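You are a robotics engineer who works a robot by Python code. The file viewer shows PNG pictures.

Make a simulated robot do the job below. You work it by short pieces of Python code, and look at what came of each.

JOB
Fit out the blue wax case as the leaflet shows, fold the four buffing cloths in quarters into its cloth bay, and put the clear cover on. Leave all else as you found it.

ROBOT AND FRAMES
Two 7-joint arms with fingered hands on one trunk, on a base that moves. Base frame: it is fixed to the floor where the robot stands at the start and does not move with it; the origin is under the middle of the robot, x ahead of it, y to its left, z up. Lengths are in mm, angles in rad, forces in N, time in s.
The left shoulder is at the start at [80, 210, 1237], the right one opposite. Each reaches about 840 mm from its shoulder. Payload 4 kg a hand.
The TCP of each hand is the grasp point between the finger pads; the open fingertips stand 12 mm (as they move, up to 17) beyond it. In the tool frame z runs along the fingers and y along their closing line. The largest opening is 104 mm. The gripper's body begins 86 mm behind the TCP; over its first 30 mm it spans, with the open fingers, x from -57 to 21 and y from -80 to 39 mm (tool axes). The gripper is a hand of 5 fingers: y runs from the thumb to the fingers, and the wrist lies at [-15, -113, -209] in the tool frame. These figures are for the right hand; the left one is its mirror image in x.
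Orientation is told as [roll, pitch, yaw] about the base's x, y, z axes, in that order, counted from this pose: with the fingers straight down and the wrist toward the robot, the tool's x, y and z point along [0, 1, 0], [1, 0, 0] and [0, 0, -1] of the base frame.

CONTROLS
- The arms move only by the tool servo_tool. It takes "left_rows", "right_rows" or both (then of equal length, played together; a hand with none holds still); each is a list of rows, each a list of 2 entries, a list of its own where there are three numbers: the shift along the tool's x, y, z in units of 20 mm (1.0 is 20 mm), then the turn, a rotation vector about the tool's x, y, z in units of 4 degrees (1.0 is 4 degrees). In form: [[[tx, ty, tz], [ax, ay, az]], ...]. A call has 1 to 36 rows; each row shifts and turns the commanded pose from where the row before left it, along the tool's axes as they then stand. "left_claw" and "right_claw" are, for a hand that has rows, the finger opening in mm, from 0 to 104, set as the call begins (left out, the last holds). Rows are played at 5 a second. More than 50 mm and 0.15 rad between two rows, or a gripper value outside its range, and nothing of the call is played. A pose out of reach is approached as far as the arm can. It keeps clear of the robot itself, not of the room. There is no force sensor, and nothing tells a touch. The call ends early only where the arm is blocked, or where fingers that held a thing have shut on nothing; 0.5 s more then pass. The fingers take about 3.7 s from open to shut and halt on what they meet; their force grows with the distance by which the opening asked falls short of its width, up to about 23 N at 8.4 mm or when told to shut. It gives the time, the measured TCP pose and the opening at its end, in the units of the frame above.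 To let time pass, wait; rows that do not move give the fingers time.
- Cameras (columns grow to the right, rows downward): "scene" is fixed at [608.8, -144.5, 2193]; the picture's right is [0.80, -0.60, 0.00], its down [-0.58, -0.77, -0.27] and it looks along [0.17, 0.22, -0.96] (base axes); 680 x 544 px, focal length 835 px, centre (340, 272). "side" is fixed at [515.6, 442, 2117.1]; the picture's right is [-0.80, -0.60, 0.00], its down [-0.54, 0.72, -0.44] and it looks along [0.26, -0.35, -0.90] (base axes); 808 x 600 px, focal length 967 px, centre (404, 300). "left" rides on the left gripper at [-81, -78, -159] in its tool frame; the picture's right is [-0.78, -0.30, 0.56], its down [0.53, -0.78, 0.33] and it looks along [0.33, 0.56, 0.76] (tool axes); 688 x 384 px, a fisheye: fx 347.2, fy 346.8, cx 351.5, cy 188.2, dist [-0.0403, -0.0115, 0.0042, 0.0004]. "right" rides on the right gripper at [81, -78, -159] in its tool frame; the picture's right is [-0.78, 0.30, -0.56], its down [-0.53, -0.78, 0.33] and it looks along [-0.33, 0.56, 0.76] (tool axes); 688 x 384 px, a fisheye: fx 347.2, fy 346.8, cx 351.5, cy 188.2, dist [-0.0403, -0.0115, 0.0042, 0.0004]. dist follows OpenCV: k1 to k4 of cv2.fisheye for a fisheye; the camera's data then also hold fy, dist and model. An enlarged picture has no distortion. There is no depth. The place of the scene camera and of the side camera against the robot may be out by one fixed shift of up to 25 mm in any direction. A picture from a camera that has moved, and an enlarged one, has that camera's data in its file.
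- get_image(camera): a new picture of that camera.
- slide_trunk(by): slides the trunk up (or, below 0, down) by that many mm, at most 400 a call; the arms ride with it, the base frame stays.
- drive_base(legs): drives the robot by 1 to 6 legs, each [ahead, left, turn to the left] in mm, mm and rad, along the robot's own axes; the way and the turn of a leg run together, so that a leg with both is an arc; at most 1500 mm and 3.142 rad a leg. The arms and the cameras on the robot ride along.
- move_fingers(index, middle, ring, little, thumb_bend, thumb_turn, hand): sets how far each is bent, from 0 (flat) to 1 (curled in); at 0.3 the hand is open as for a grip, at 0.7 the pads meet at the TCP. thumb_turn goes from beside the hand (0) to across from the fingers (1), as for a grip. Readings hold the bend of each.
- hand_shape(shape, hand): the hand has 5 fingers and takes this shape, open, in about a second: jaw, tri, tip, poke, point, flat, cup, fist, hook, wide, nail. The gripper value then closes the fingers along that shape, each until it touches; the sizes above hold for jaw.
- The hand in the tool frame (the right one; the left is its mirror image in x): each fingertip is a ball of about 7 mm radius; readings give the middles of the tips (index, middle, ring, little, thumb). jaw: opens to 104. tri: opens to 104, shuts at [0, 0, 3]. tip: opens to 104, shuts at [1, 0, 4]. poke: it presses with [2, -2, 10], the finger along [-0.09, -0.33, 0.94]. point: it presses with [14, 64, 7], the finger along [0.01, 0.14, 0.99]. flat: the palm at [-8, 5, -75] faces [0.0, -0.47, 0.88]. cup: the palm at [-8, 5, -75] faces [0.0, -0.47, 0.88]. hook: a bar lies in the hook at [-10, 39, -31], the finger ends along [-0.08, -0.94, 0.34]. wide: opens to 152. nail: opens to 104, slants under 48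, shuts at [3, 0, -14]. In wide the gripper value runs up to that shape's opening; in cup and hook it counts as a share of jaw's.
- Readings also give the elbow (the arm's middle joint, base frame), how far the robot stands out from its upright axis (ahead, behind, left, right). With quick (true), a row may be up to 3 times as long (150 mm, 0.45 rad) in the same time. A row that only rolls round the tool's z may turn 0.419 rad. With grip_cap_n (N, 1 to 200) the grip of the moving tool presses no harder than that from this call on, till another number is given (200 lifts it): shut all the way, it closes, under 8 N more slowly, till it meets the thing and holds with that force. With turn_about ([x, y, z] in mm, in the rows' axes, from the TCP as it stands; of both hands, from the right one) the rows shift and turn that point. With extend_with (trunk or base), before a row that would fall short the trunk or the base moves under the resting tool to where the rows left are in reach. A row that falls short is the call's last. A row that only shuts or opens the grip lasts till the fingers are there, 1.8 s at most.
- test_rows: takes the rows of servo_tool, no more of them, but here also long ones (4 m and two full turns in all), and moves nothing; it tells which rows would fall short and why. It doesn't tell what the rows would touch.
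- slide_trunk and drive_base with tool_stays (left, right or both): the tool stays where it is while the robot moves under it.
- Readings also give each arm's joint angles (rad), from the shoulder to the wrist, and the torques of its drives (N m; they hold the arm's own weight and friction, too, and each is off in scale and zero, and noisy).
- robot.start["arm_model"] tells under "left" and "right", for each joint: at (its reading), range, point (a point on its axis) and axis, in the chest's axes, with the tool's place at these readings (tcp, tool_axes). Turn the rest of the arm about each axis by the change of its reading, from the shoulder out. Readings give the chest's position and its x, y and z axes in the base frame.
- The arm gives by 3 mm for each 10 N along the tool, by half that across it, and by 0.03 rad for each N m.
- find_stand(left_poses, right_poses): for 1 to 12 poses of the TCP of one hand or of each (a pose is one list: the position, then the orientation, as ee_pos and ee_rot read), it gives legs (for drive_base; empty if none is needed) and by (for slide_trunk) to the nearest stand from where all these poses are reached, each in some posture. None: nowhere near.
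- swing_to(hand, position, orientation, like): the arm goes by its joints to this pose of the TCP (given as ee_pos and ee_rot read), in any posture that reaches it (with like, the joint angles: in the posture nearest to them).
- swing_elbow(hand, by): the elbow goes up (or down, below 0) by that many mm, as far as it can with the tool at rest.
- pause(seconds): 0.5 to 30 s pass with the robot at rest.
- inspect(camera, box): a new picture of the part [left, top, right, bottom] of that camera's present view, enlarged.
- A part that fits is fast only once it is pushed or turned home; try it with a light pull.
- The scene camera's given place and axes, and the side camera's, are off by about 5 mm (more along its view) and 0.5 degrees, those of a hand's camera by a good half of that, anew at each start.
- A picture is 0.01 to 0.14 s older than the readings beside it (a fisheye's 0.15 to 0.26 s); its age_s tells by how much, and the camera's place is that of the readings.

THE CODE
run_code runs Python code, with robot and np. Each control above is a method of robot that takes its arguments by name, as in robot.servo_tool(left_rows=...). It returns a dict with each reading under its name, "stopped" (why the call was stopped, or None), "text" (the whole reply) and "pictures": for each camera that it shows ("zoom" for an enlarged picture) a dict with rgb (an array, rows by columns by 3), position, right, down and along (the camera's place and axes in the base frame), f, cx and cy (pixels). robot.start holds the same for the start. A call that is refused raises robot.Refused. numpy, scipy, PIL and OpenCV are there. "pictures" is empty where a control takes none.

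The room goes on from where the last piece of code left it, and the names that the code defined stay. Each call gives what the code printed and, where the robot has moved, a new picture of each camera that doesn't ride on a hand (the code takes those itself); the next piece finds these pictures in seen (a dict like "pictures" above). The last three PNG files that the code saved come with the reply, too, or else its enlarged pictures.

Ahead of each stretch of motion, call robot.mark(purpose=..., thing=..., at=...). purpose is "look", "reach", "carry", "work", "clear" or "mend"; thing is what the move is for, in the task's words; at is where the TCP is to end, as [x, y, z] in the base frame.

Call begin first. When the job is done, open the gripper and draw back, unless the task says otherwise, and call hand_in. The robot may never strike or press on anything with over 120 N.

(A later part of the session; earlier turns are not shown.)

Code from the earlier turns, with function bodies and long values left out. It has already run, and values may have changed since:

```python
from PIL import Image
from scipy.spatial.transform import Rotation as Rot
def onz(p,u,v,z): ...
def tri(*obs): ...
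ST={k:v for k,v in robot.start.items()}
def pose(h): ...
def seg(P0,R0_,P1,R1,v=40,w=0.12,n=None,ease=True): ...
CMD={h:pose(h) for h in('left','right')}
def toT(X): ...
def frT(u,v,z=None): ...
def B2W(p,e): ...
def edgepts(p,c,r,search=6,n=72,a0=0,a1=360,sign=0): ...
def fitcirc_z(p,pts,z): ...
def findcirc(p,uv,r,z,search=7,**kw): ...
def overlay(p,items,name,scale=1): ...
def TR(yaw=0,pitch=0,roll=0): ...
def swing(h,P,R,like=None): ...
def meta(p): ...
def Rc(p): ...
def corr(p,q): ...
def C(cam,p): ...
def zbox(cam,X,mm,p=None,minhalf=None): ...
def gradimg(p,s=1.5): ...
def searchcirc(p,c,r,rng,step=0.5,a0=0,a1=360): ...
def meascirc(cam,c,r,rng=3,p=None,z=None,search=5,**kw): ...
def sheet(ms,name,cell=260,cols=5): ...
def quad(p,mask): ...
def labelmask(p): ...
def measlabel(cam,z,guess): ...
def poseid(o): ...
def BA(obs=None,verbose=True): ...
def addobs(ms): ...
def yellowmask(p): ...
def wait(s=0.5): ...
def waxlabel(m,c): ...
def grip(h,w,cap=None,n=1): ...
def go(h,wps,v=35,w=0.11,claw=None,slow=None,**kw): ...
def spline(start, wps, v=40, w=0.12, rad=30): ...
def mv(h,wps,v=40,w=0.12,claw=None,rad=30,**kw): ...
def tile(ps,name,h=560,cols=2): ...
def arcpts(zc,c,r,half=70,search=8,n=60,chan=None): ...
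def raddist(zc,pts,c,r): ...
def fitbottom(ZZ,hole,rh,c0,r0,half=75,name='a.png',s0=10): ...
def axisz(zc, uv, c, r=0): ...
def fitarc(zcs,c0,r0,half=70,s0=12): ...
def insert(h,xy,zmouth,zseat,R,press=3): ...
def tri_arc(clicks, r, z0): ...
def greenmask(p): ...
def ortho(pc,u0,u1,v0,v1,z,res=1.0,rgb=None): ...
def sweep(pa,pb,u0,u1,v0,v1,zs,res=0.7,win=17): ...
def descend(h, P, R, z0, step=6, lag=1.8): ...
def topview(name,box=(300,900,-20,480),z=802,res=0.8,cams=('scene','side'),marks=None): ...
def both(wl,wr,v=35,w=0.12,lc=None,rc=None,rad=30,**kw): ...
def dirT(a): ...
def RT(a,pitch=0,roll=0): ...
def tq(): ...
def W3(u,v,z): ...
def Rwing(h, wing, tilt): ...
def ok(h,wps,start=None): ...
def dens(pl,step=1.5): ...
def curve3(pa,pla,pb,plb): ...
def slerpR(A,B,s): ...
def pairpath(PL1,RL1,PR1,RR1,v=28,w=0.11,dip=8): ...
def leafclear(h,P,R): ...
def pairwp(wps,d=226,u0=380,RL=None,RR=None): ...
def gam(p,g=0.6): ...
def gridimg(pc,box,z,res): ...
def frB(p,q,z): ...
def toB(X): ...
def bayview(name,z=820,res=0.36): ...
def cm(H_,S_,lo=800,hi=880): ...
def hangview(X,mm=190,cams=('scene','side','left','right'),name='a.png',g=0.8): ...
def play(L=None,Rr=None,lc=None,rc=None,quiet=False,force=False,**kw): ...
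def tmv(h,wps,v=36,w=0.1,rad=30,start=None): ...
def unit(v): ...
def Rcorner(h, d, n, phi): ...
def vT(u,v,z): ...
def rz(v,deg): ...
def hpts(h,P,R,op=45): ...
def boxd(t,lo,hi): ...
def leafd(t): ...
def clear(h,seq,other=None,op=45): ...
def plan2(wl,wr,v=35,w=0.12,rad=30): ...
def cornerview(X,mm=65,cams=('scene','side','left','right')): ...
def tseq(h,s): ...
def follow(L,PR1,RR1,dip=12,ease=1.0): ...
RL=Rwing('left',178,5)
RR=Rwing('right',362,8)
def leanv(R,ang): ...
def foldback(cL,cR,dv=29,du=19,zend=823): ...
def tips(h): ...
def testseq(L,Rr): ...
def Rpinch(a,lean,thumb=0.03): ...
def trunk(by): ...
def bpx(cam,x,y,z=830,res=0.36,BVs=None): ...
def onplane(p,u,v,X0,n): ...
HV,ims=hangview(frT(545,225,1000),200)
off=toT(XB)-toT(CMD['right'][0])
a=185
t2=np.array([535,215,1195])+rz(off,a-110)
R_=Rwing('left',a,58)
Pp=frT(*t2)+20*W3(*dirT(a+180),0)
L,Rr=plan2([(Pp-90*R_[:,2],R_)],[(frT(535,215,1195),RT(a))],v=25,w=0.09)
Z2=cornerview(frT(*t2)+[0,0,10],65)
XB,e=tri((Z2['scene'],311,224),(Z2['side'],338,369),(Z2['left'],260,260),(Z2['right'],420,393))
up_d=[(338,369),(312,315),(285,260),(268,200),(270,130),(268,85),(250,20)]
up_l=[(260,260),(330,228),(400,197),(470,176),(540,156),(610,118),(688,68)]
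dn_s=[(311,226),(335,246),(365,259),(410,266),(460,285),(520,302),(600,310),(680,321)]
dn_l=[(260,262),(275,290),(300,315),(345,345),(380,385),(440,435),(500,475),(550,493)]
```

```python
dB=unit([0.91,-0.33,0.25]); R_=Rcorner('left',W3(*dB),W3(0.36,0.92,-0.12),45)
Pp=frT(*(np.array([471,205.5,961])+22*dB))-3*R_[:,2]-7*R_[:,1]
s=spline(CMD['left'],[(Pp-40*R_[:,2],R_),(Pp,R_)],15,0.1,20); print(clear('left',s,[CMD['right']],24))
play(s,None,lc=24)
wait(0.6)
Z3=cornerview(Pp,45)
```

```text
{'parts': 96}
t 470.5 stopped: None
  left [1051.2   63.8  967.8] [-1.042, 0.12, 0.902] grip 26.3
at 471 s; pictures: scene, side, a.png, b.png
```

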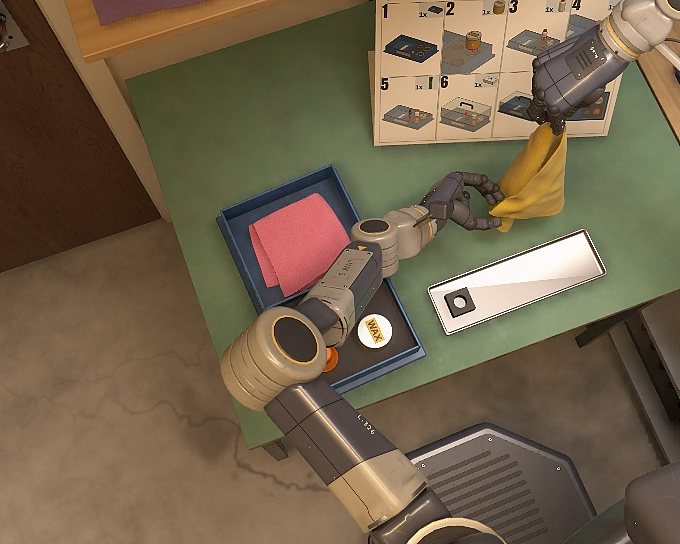

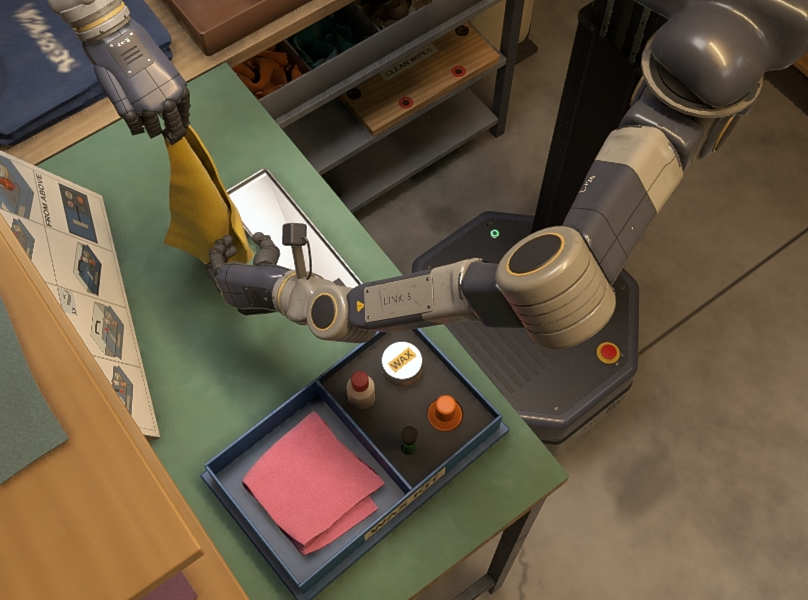

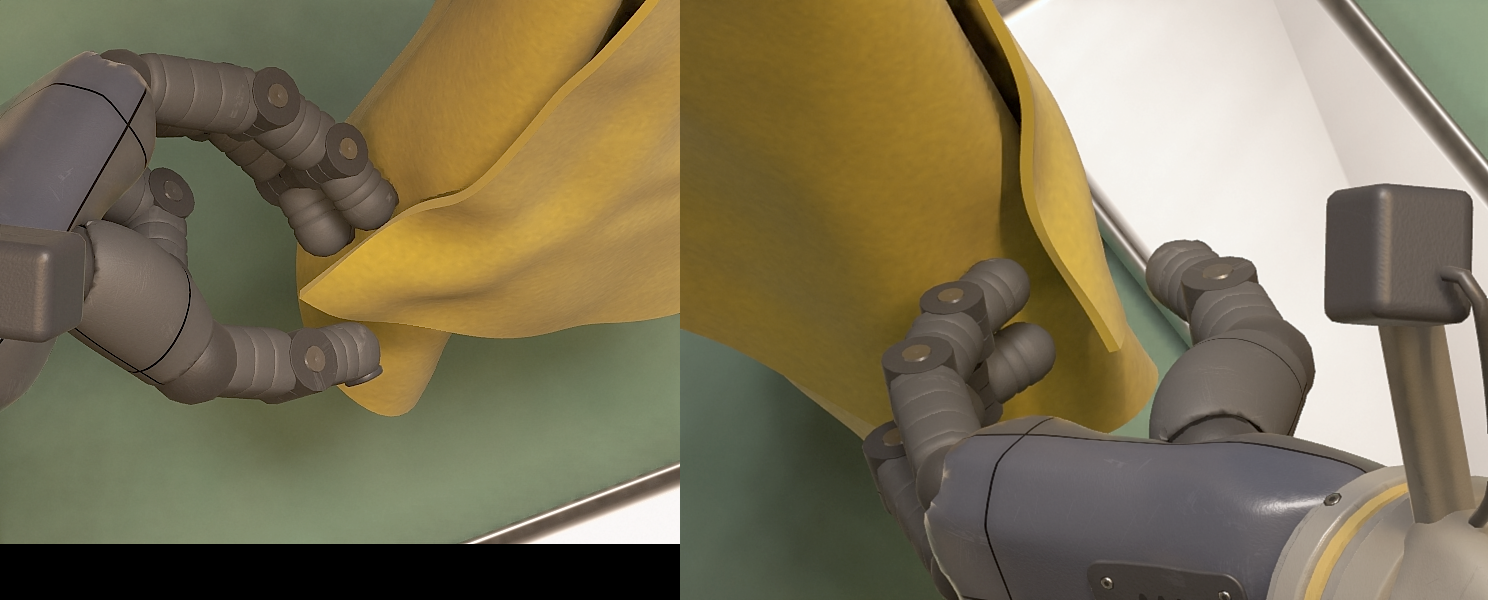

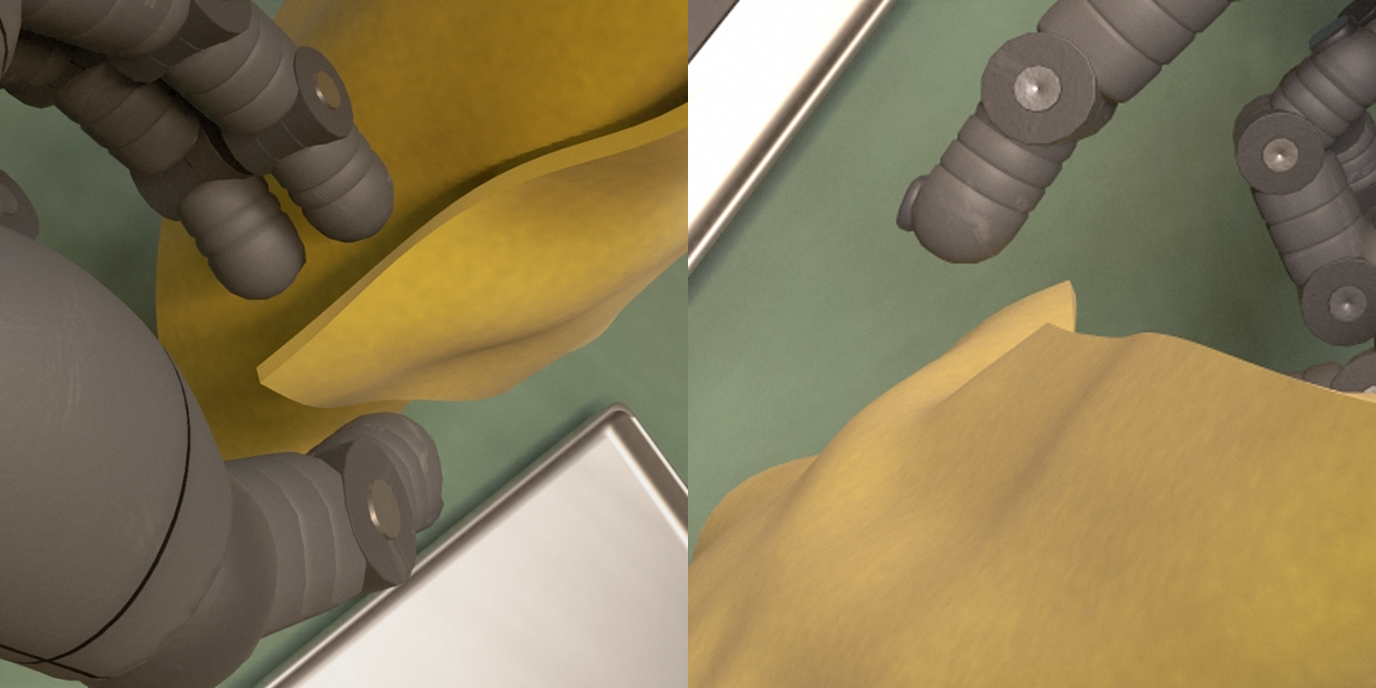

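```python
XB,e=tri((Z3['scene'],299,297),(Z3['side'],436,351),(Z3['left'],259,378),(Z3['right'],382,281)); P_,Rm=pose('left'); print(toT(XB),e,'tool',Rm.T@(XB-P_))
for t,d in curve3(Z3['left'],[(330,310),(400,245),(480,185),(570,152)],Z3['side'],[(436,351),(400,300),(370,250),(348,200),(348,130),(340,70)]): print(np.round(Rm.T@(frT(*t)-P_),1),round(d,1))
```

```text
[475.74 192.72 959.96] [0.94 0.77 0.95 1.68] tool [11.24 -1.81 -2.75]
[-2.9  1.  -4.7] 0.0
[-16.9   3.   -6.5] 0.1
[-30.9   3.8  -7.4] 0.1
[-43.6   0.8  -7.8] 0.1
at 471 s; pictures: none, as the robot has not moved
```

```python
P2=Pp+R_@np.array([-4,0,4.])
play([((Pp+P2)/2,R_)]+[(P2,R_)]*6,None,lc=0,grip_cap_n=16)
wait(0.3)
a_=zbox('left',P2,40)
RL=Rwing('left',178,5); RR=Rwing('right',362,8)
L,Rr=pairpath(frT(366,160,1102),RL,frT(608,160,1102),RR,v=26,w=0.12,dip=8)
print(len(L),testseq(L,Rr),clear('left',L,Rr,0),clear('right',Rr,None,0),np.linalg.norm(CMD['left'][0]-CMD['right'][0]))
Z3=cornerview(P2,45)
```

```text
t 474.3 stopped: None
  left [1055.4   60.4  969.5] [-1.042, 0.12, 0.902] grip 0.0
Traceback (most recent call last):
  File "code182", line 4, in <module>
    wait(0.3)
    ~~~~^^^^^
  File "code42", line 2, in wait
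    def wait(s=0.5): return upd(robot.pause(seconds=s))
                                ~~~~~~~~~~~^^^^^^^^^^^
Refused: 0.3 is not a number from 0.5 to 30
at 474 s; pictures: scene, side
```

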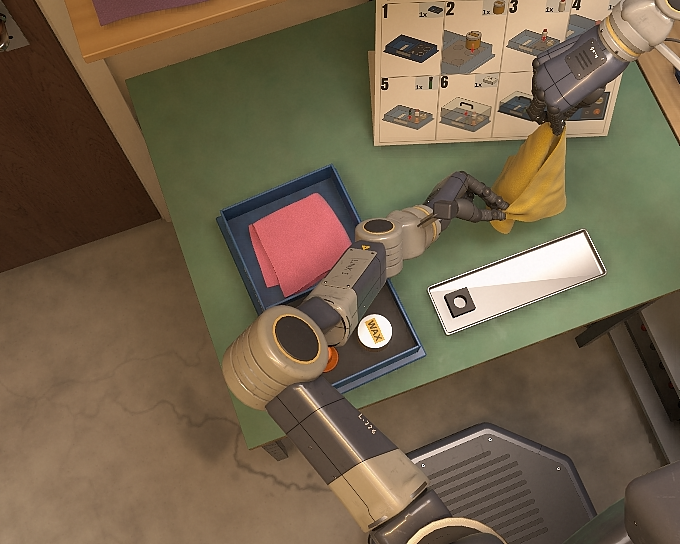

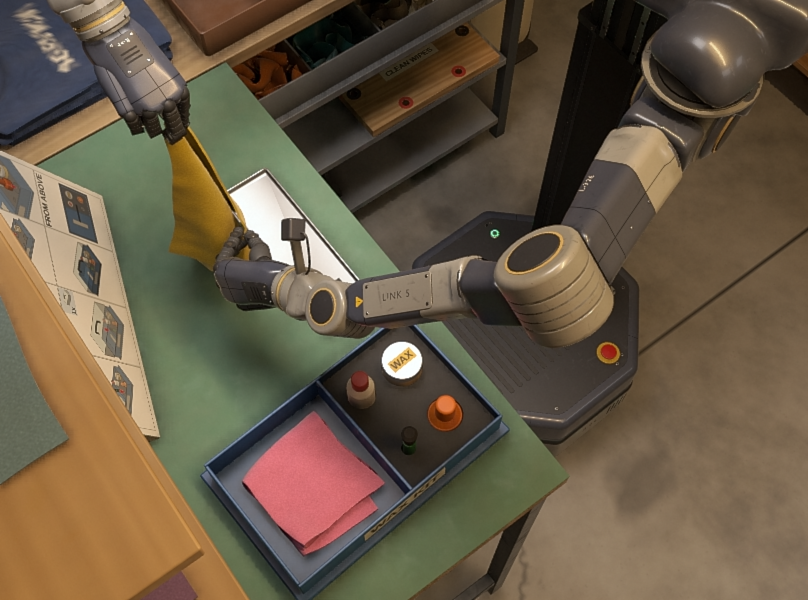

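```python
RL=Rwing('left',178,5); RR=Rwing('right',362,8)
L,Rr=pairpath(frT(364,160,1104),RL,frT(604,160,1104),RR,v=26,w=0.12,dip=8)
print(len(L),testseq(L,Rr),clear('left',L,Rr,0),clear('right',Rr,None,0),np.linalg.norm(CMD['left'][0]-CMD['right'][0]))
Z3=cornerview(P2,45)
```

```text
left hand would fall short: row 5, 6, 7, 8, 9, 10, 11, 12, 13, 14, 15 (row 5: the arm would meet the robot's body; short by 11.0 mm and 0.052 rad; another posture of the arm reaches the last pose; with extend_with the robot looks for a place from which the rows are in reach)
left fingertips at the last pose, as now bent (base frame): [[932.0, 64.0, 1101.0], [918.0, 69.0, 1098.0], [894.0, 72.0, 116
15 False {'parts': 105, 'hand': 68} {} 230.20867080623887
at 479 s; pictures: scene, side, a.png, b.png
```

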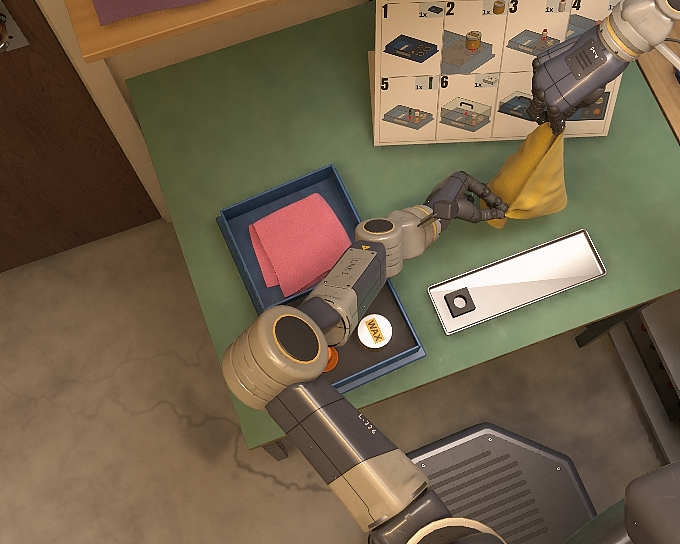

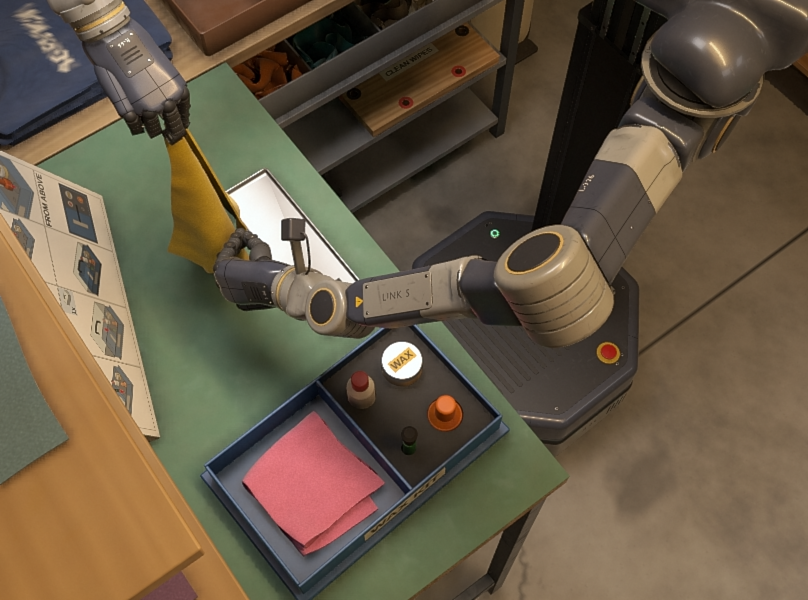

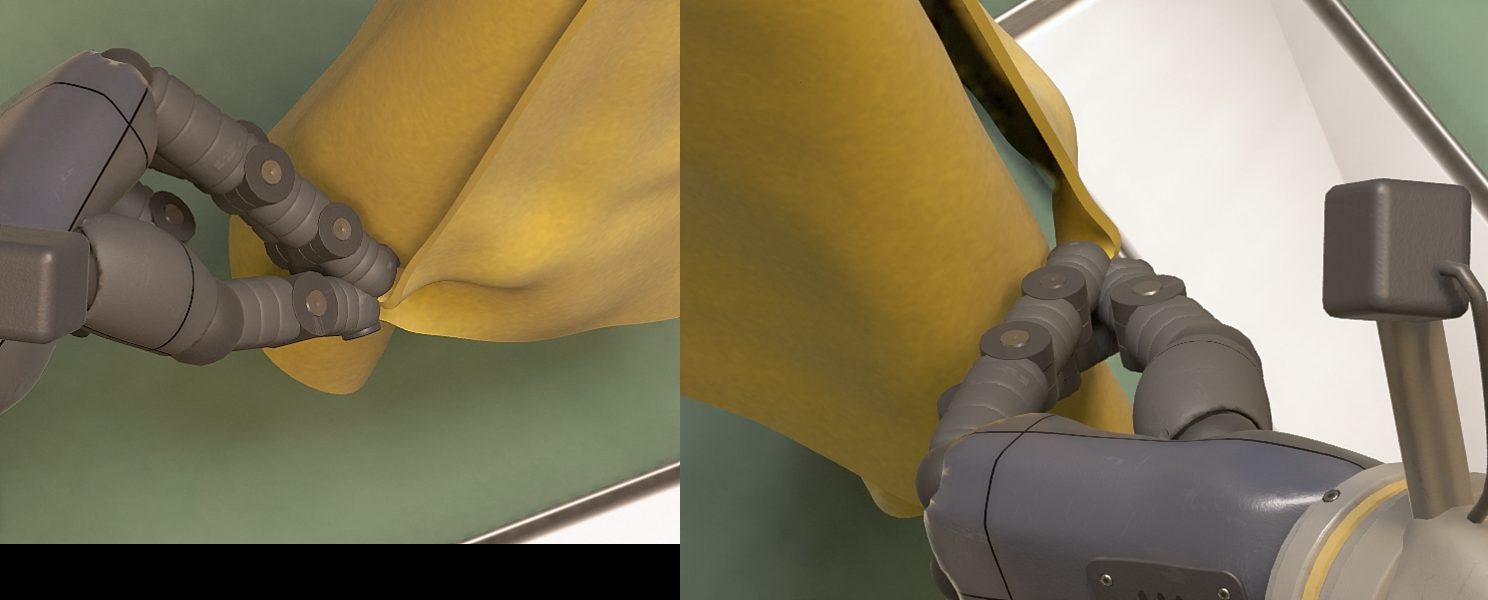

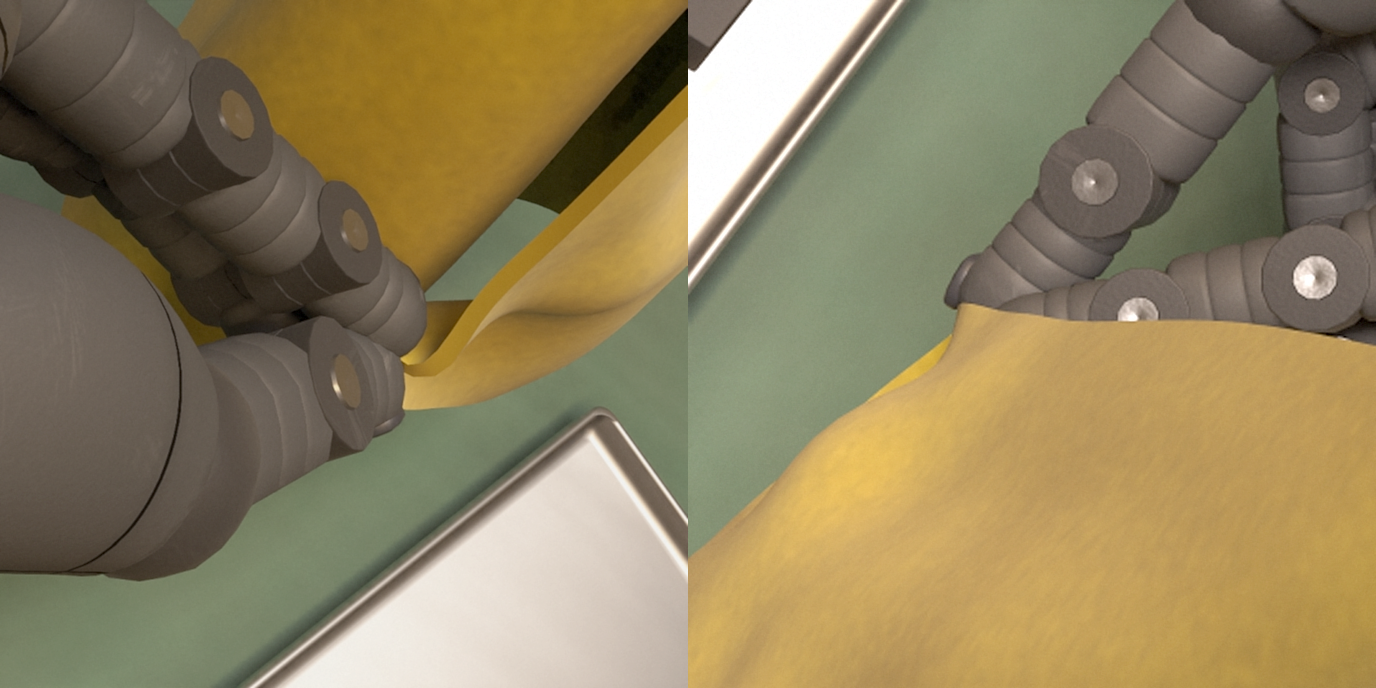

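```python
print(ST['left_joint angles'],toT(ST['left_elbow']))
P0,R0=CMD['left']
for mid,Rm in[((400,170,1010),Rwing('left',185,45)),((380,180,1040),Rwing('left',178,40)),((430,170,1000),Rwing('left',190,30)),((380,200,1000),Rwing('left',170,45)),((420,140,1020),Rwing('left',180,50))]:
    s=spline(CMD['left'],[(frT(*mid),Rm),(frT(364,160,1104),RL)],26,0.12,50); print(mid,len(s),tseq('left',s))
```

```text
[0.253, 1.644, -2.321, 1.293, 0.73, 0.396, 2.276] [  92.42   26.71 1272.  ]
(400, 170, 1010) 12 ok
(380, 180, 1040) 11 row 6 (row 6: the arm would meet the robot's body; short by 19.0 mm and 0.105 rad; another posture of the arm reaches the 
(430, 170, 1000) 12 row 11 (row 11: the arm would meet the robot's body; short by 25.0 mm and 0.105 rad; another posture of the arm reaches th
(380, 200, 1000) 11 row 5, 6, 7, 8, 9, 10, 11 (row 5: the arm would meet the robot's body; short by 3.0 mm and 0.017 rad; another posture of t
(420, 140, 1020) 12 ok
at 483 s; pictures: scene, side
```

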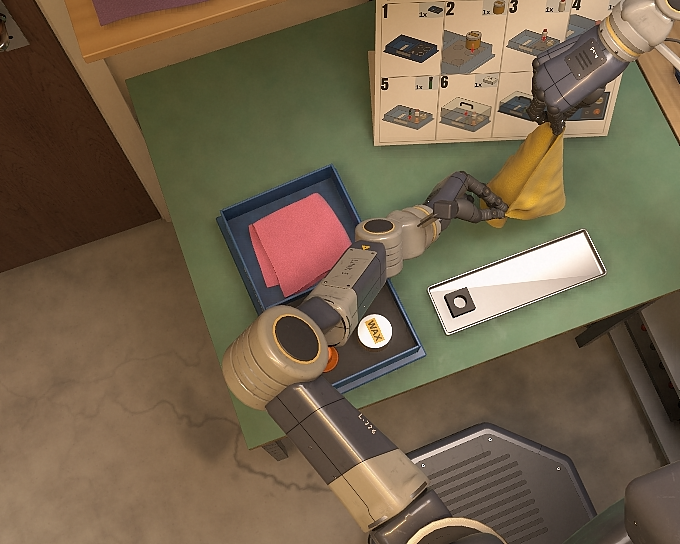

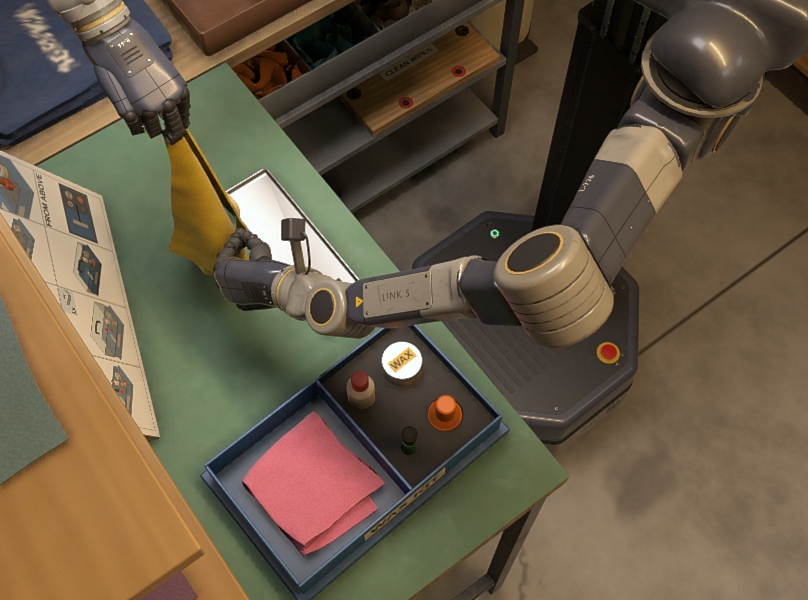

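```python
for mid,Rm in[((420,140,1020),Rwing('left',180,50)),((400,160,1010),Rwing('left',187,48)),((410,140,1010),Rwing('left',195,50))]:
    L=spline(CMD['left'],[(frT(*mid),Rm),(frT(364,160,1104),RL)],22,0.1,50)
    ext=spline(L[-1],[(frT(364,205,1052),RL),(frT(366,335,940),RL),(frT(380,260,890),leanv(RL,0.2)),(frT(380,225,823),leanv(RL,0.25))],40,0.12)
    ext2=spline(ext[-1],[(frT(490,255,860),RT(0))],40,0.3)
    print(mid,len(L),len(ext),len(ext2),tseq('left',L+ext+ext2))
```

```text
(420, 140, 1020) 14 11 7 ok
(400, 160, 1010) 15 11 7 ok
(410, 140, 1010) 16 11 7 ok
at 487 s; pictures: scene, side
```

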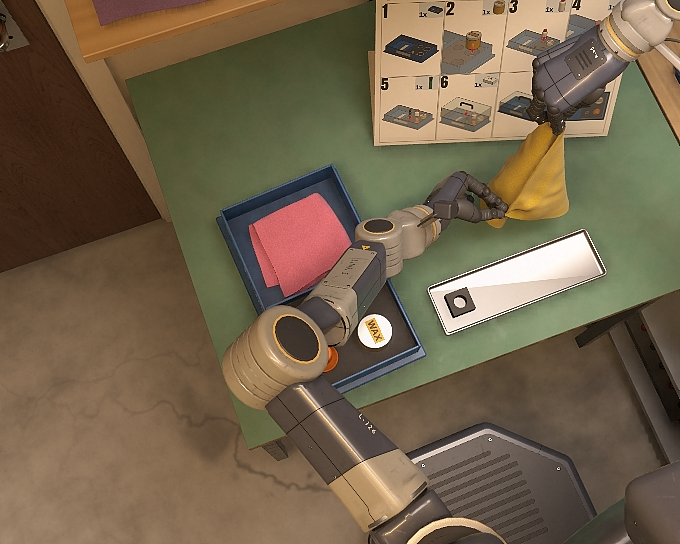

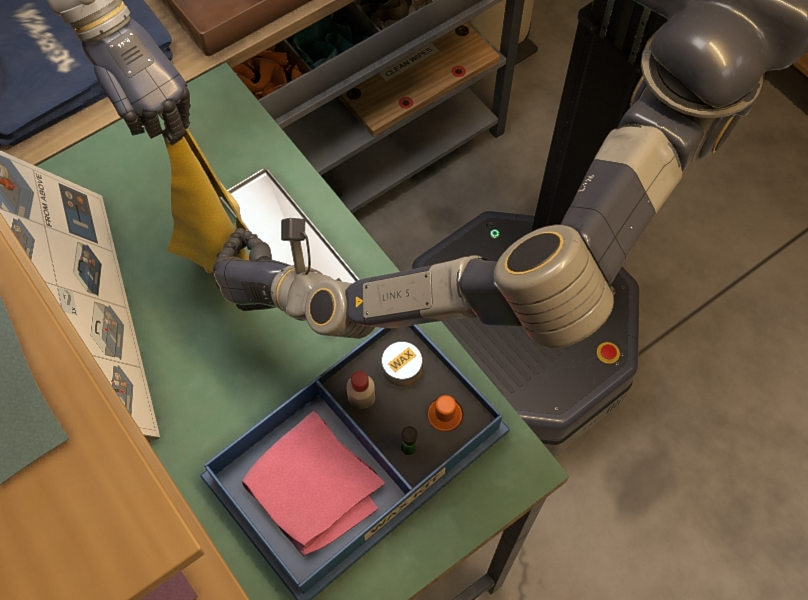

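```python
L=spline(CMD['left'],[(frT(410,145,1012),Rwing('left',190,49)),(frT(364,160,1104),RL)],22,0.09,50)
Rr=follow(L,frT(605,160,1104),RR,dip=8)
print(len(L),testseq(L,Rr),clear('left',L,Rr,0),clear('right',Rr,None,0),np.linalg.norm(Rot.from_matrix(Rr[3][1].T@Rr[4][1]).as_rotvec()))
robot.mark(purpose='work',thing='fold the yellow buffing cloth in half',at=frT(605,160,1104).tolist())
play(L,Rr)
wait(1.2); print(ST['left_joint angles'])
HV,ims=hangview(frT(485,160,960),200)
Image.fromarray(ims[0]).save('a.png');Image.fromarray(ims[1]).save('b.png');Image.fromarray(np.hstack(ims[2:])).save('c.png')
```

```text
17 True {'parts': 101, 'hand': 69} {} 0.10173590053789477
t 494.6 stopped: None
  left [ 924.4   66.7 1103.6] [-0.089, -0.002, 1.246] grip 0.0
  right [1156.4   -1.  1104. ] [0.14, 0.002, 1.312] grip 0.0
[0.494, 1.894, -1.531, 1.826, 1.276, -1.283, 1.401]
at 496 s; pictures: scene, side, a.png, b.png, c.png
```

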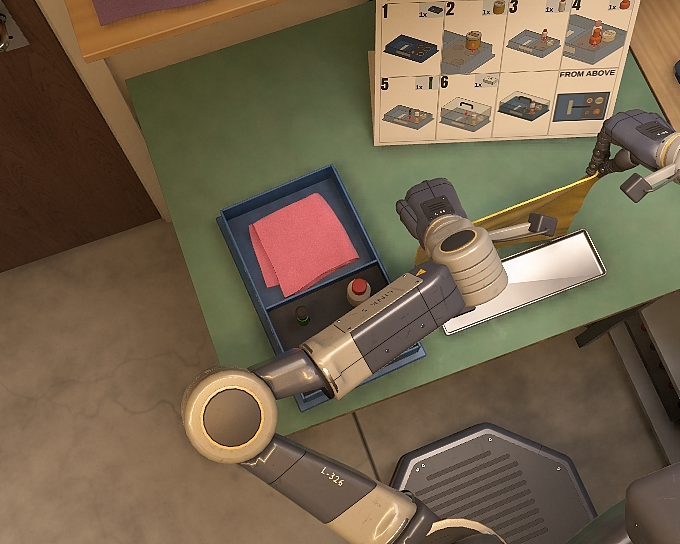

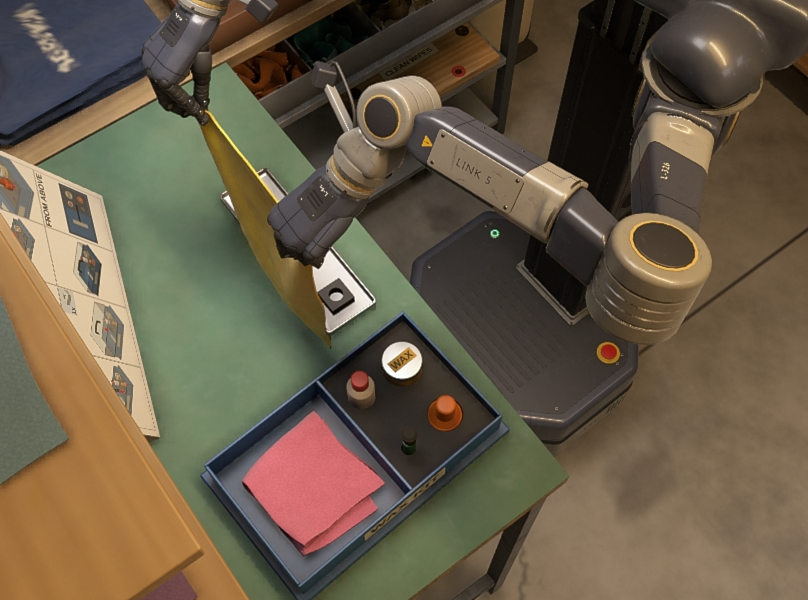

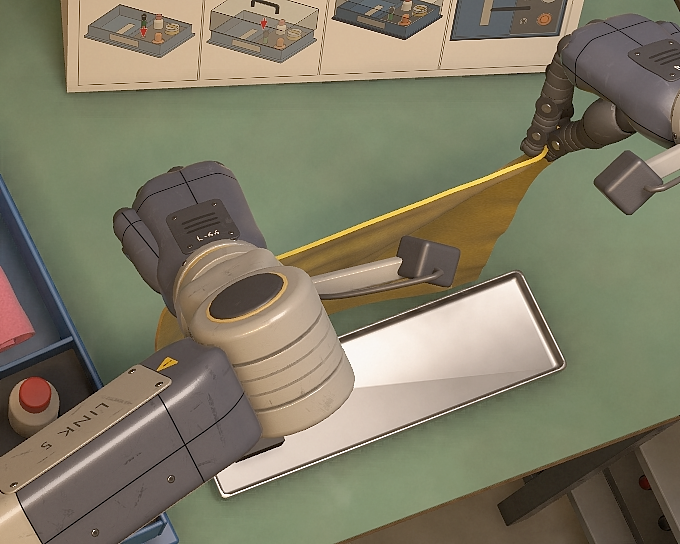

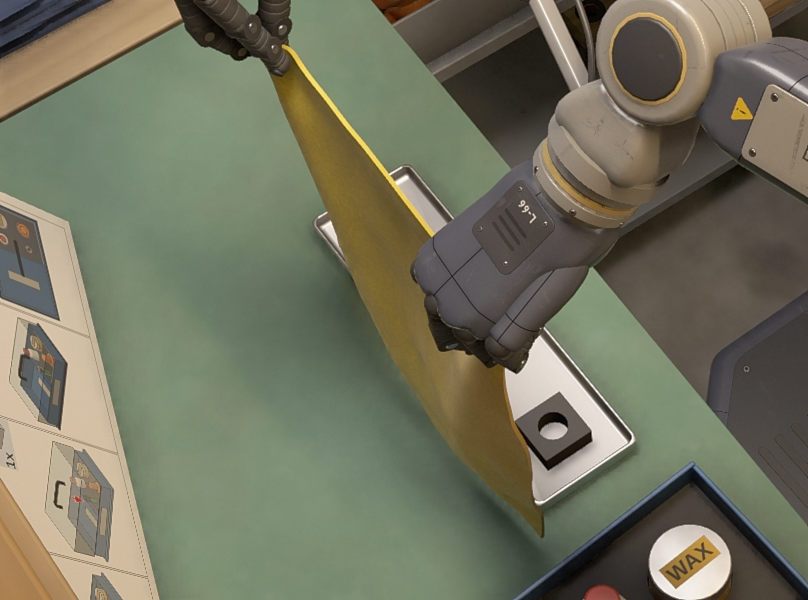

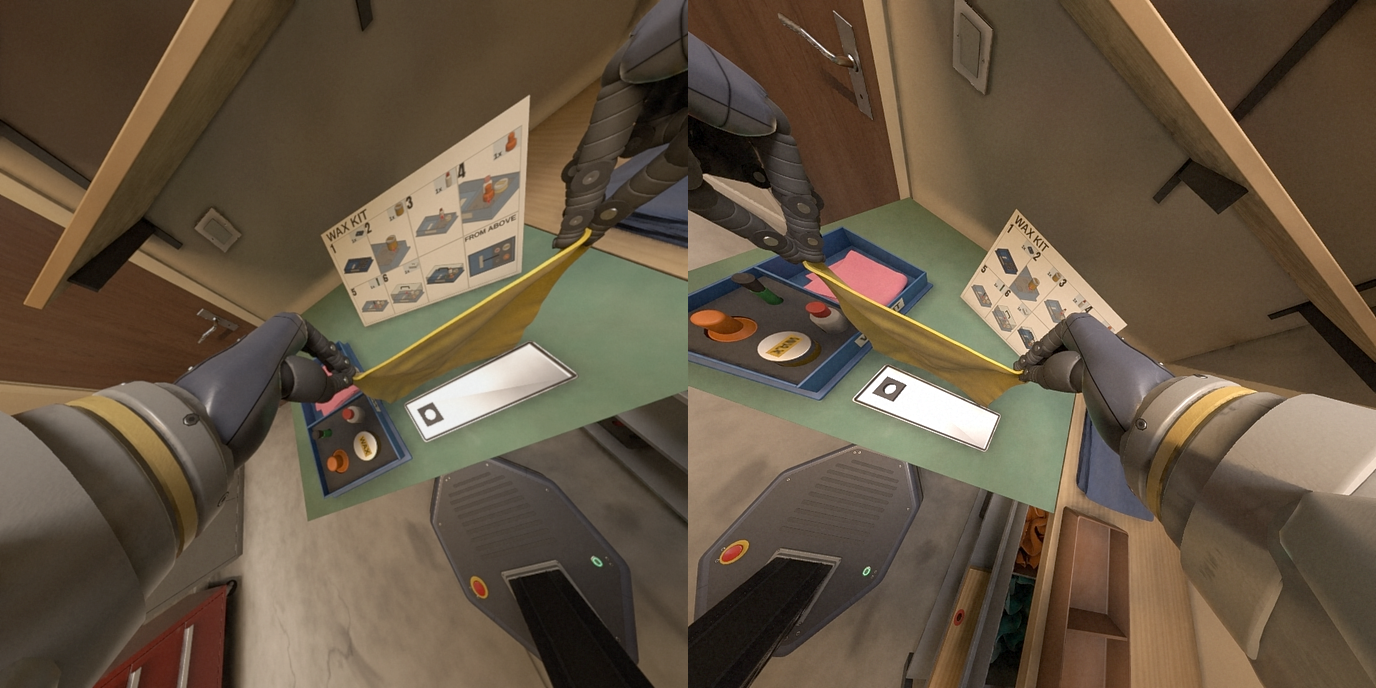

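```python
wl=[(frT(364,172,1086),RL),(frT(365,198,1054),RL),(frT(366,318,942),RL)]
wr=[(frT(605,172,1086),RR),(frT(606,198,1054),RR),(frT(607,318,942),RR)]
L,Rr=plan2(wl,wr,v=18,w=0.1,rad=24)
play(L,Rr)
wait(0.6)
TVw=topview('t.png',box=(300,720,90,400),z=805,res=0.6)
def pinchdepth(h):
    P_,Rm=pose(h); z_=zbox(h,P_,32); return gam(z_,0.75)
Image.fromarray(np.hstack([pinchdepth('left'),pinchdepth('right')])).save('b.png')
```

```text
14 rows True L {'case': 91, 'parts': 110, 'hand': 69} R {'leaf': 57}
t 499.3 stopped: None
  left [971.8 217.8 941. ] [-0.091, 0.002, 1.246] grip 0.0
  right [1203.9  149.3  942.1] [0.14, 0.002, 1.314] grip 0.0
at 500 s; pictures: scene, side, t.png, b.png
```

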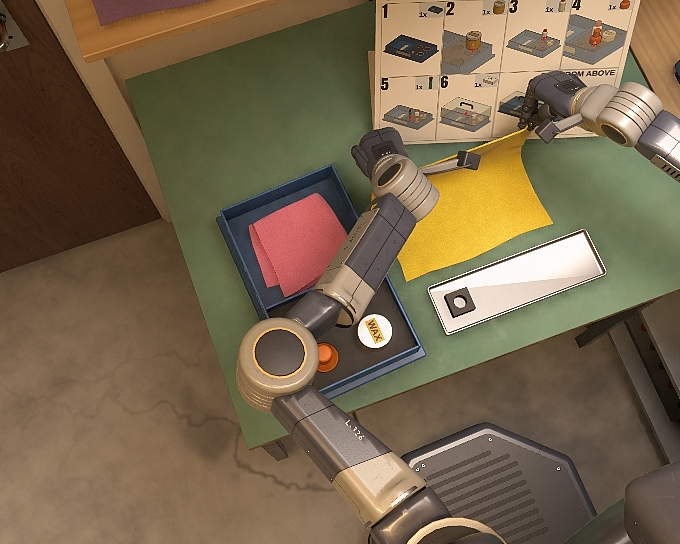

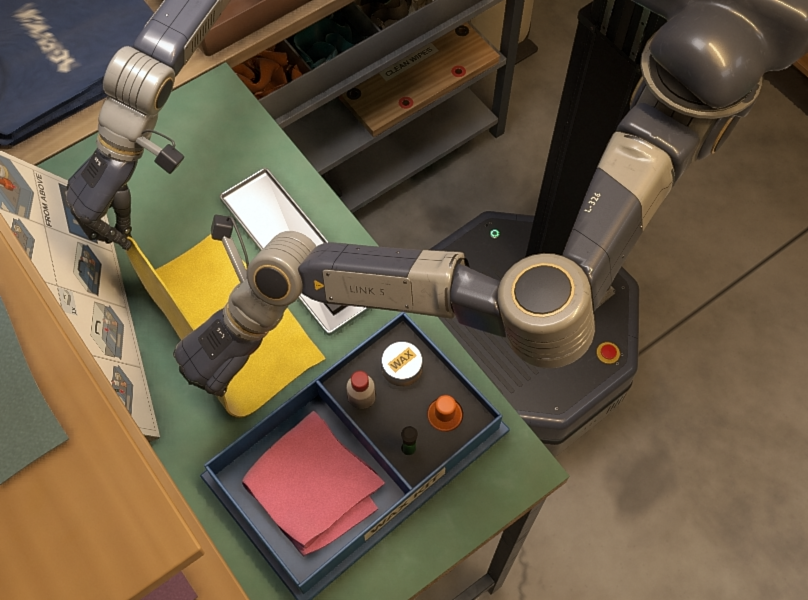

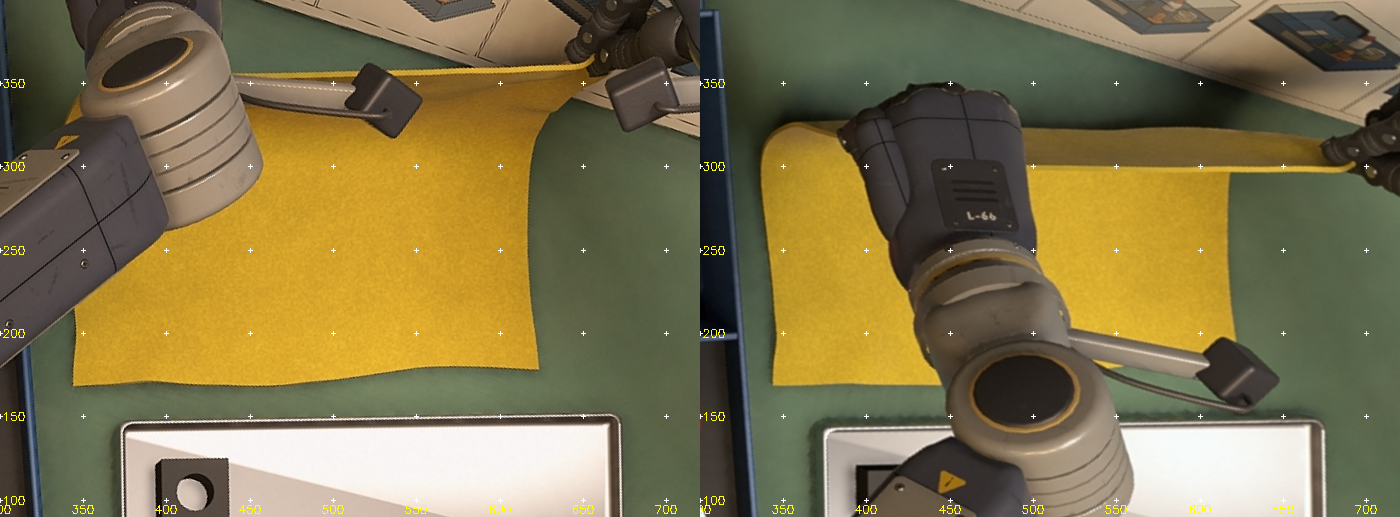

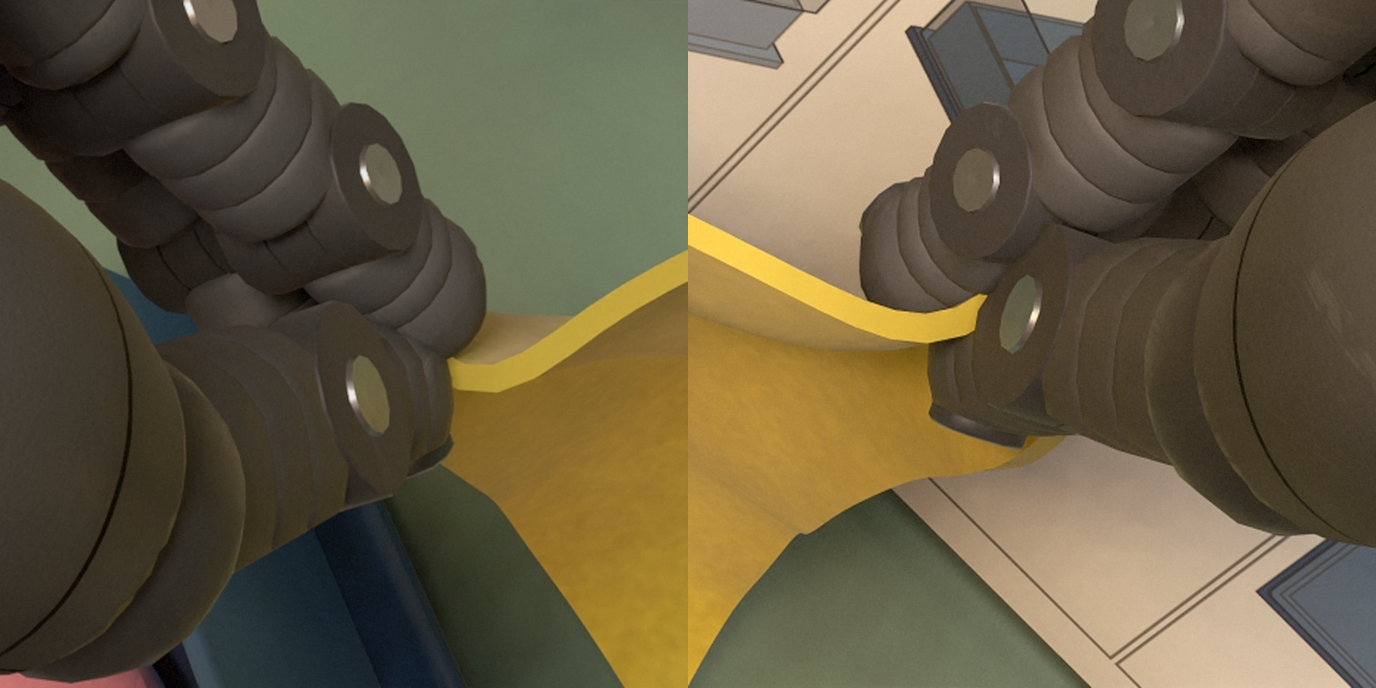

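```python
def foldback(cL,cR,dvL,dvR,duL,duR,zend=823):
    RL2,RR2=leanv(RL,0.25),leanv(RR,0.25); out=[]
    for h,c,du,dv,R0_,R2_ in(('left',cL,duL,dvL,RL,RL2),('right',cR,-duR,dvR,RR,RR2)):
        t0=toT(CMD[h][0]); ue=c[0]+du; w=[]
        for f,dv_,z in[(0.3,108,928),(0.6,76,908),(0.85,dv+17,875),(1,dv+3,843),(1,dv,zend)]:
            w.append((frT(t0[0]+(ue-t0[0])*f,c[1]+dv_,z),slerpR(R0_,R2_,f)))
        out.append(w)
    return plan2(*out,v=16,w=0.1,rad=16)
L,Rr=foldback((344,169),(623,179),29,34,17,20)
robot.mark(purpose='work',thing='fold the yellow buffing cloth in half',at=Rr[-1][0].tolist())
play(L,Rr)
wait(0.5)
TVw=topview('t.png',box=(300,720,90,400),z=810,res=0.6)
a_=zbox('left',frT(356,190,815),55); b_=zbox('right',frT(612,200,815),55)
Image.fromarray(np.hstack([gam(a_,0.8),gam(b_,0.8)])).save('b.png')
```

```text
13 rows True L {'table': 1, 'tray': 8, 'case': 16, 'parts': -1, 'hand': 69} R {'table': 1, 'tray': 9, 'leaf': 61}
t 503.0 stopped: None
  left [933.2 103.8 822.2] [-0.082, -0.243, 1.248] grip 0.0
  right [1170.5   49.3  823.8] [0.126, -0.248, 1.321] grip 0.0
at 504 s; pictures: scene, side, t.png, b.png
```

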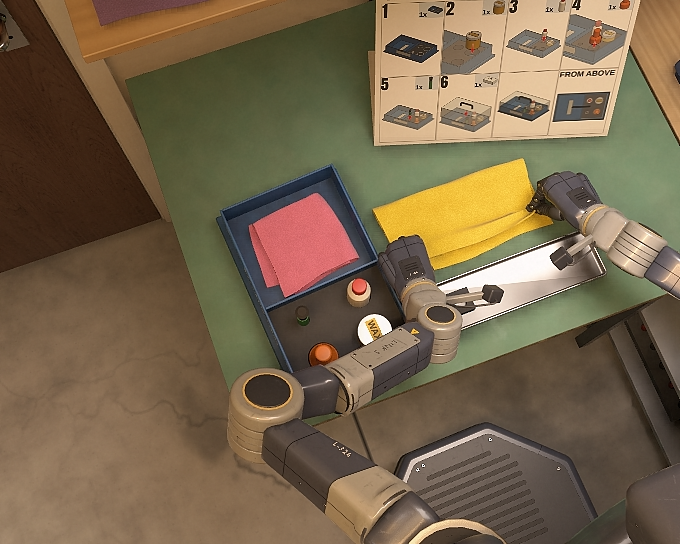

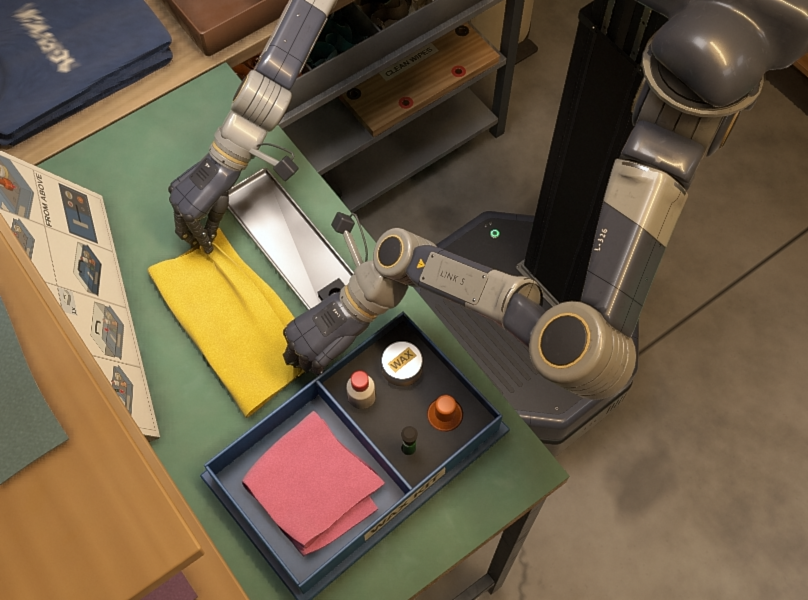

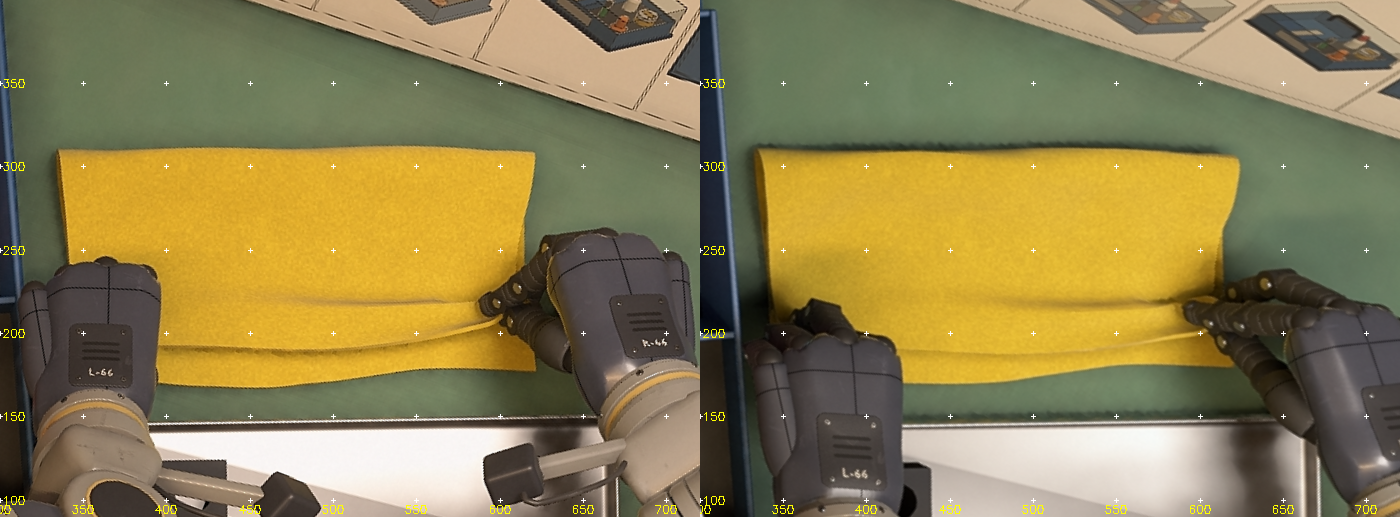

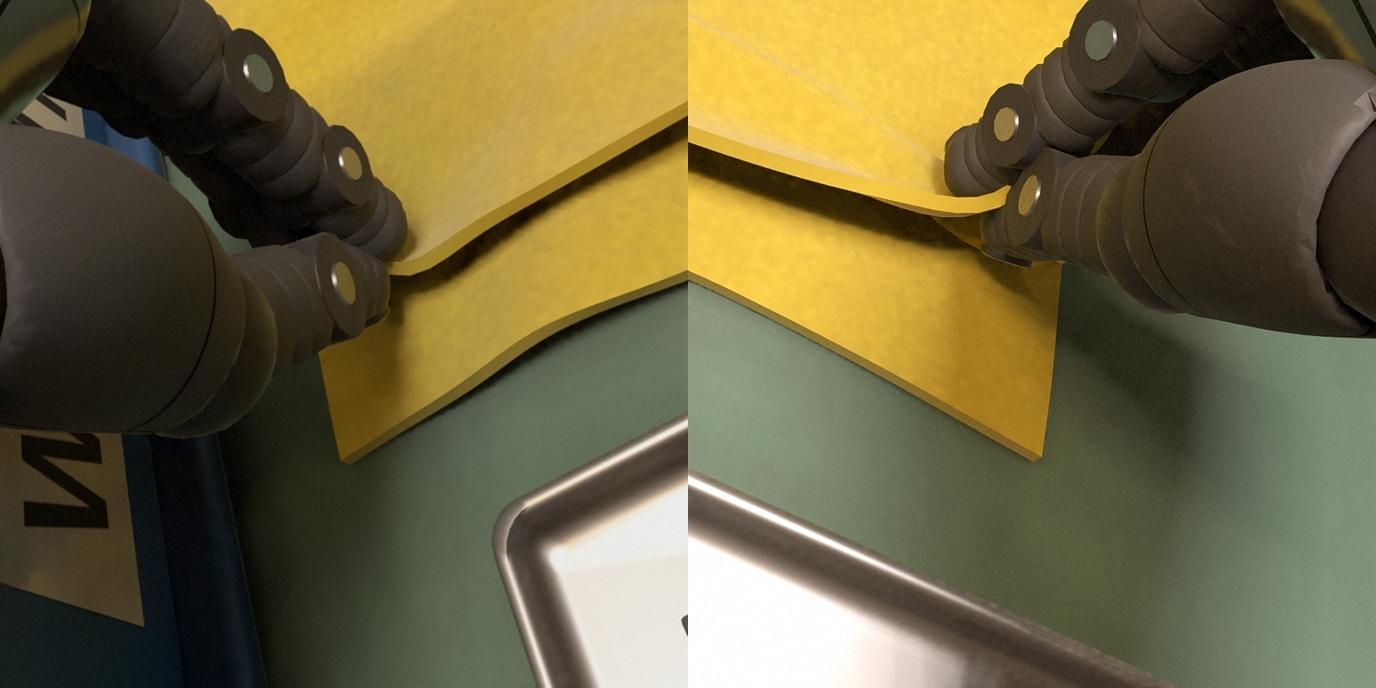

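```python
(PL,RLc),(PR,RRc)=CMD['left'],CMD['right']
PL2=PL+W3(0,-14,1); PR2=PR+W3(0,-10,0)
play(seg(PL,RLc,PL2,RLc,n=3),seg(PR,RRc,PR2,RRc,n=3),quiet=True)
robot.mark(purpose='clear',thing='yellow buffing cloth',at=frT(720,150,950).tolist())
play([(PL2+[0,0,z],RLc) for z in(2,4,5,5)],[(PR2+[0,0,z],RRc) for z in(2,4,5,5)],lc=22,rc=22,quiet=True)
wl=[(PL2+W3(-16,-6,20),RLc),(PL2+W3(-20,-4,70),RLc),(frT(290,215,985),RT(110))]
wr=[(PR2+W3(26,-6,16),RRc),(PR2+W3(45,-15,60),RRc),(frT(680,120,1000),Rwing('right',345,30))]
L,Rr=plan2(wl,wr,v=20,w=0.1,rad=16)
play(L,Rr)
wait(0.6)
TVw=topview('t.png',box=(300,720,90,400),z=808,res=0.6)
BV=bayview('b.png',z=820)
```

```text
12 rows True L {'table': 14, 'tray': 11, 'case': 20, 'parts': 2, 'hand': 87} R {'table': 10, 'tray': 10, 'leaf': 107}
t 508.6 stopped: None
  left [869.3 140.3 984.6] [-0.003, 0.003, 1.63] grip 22.5
  right [1216.7  -60.7 1000.6] [0.524, 0.003, 1.019] grip 23.8
at 509 s; pictures: scene, side, t.png, b.png
```

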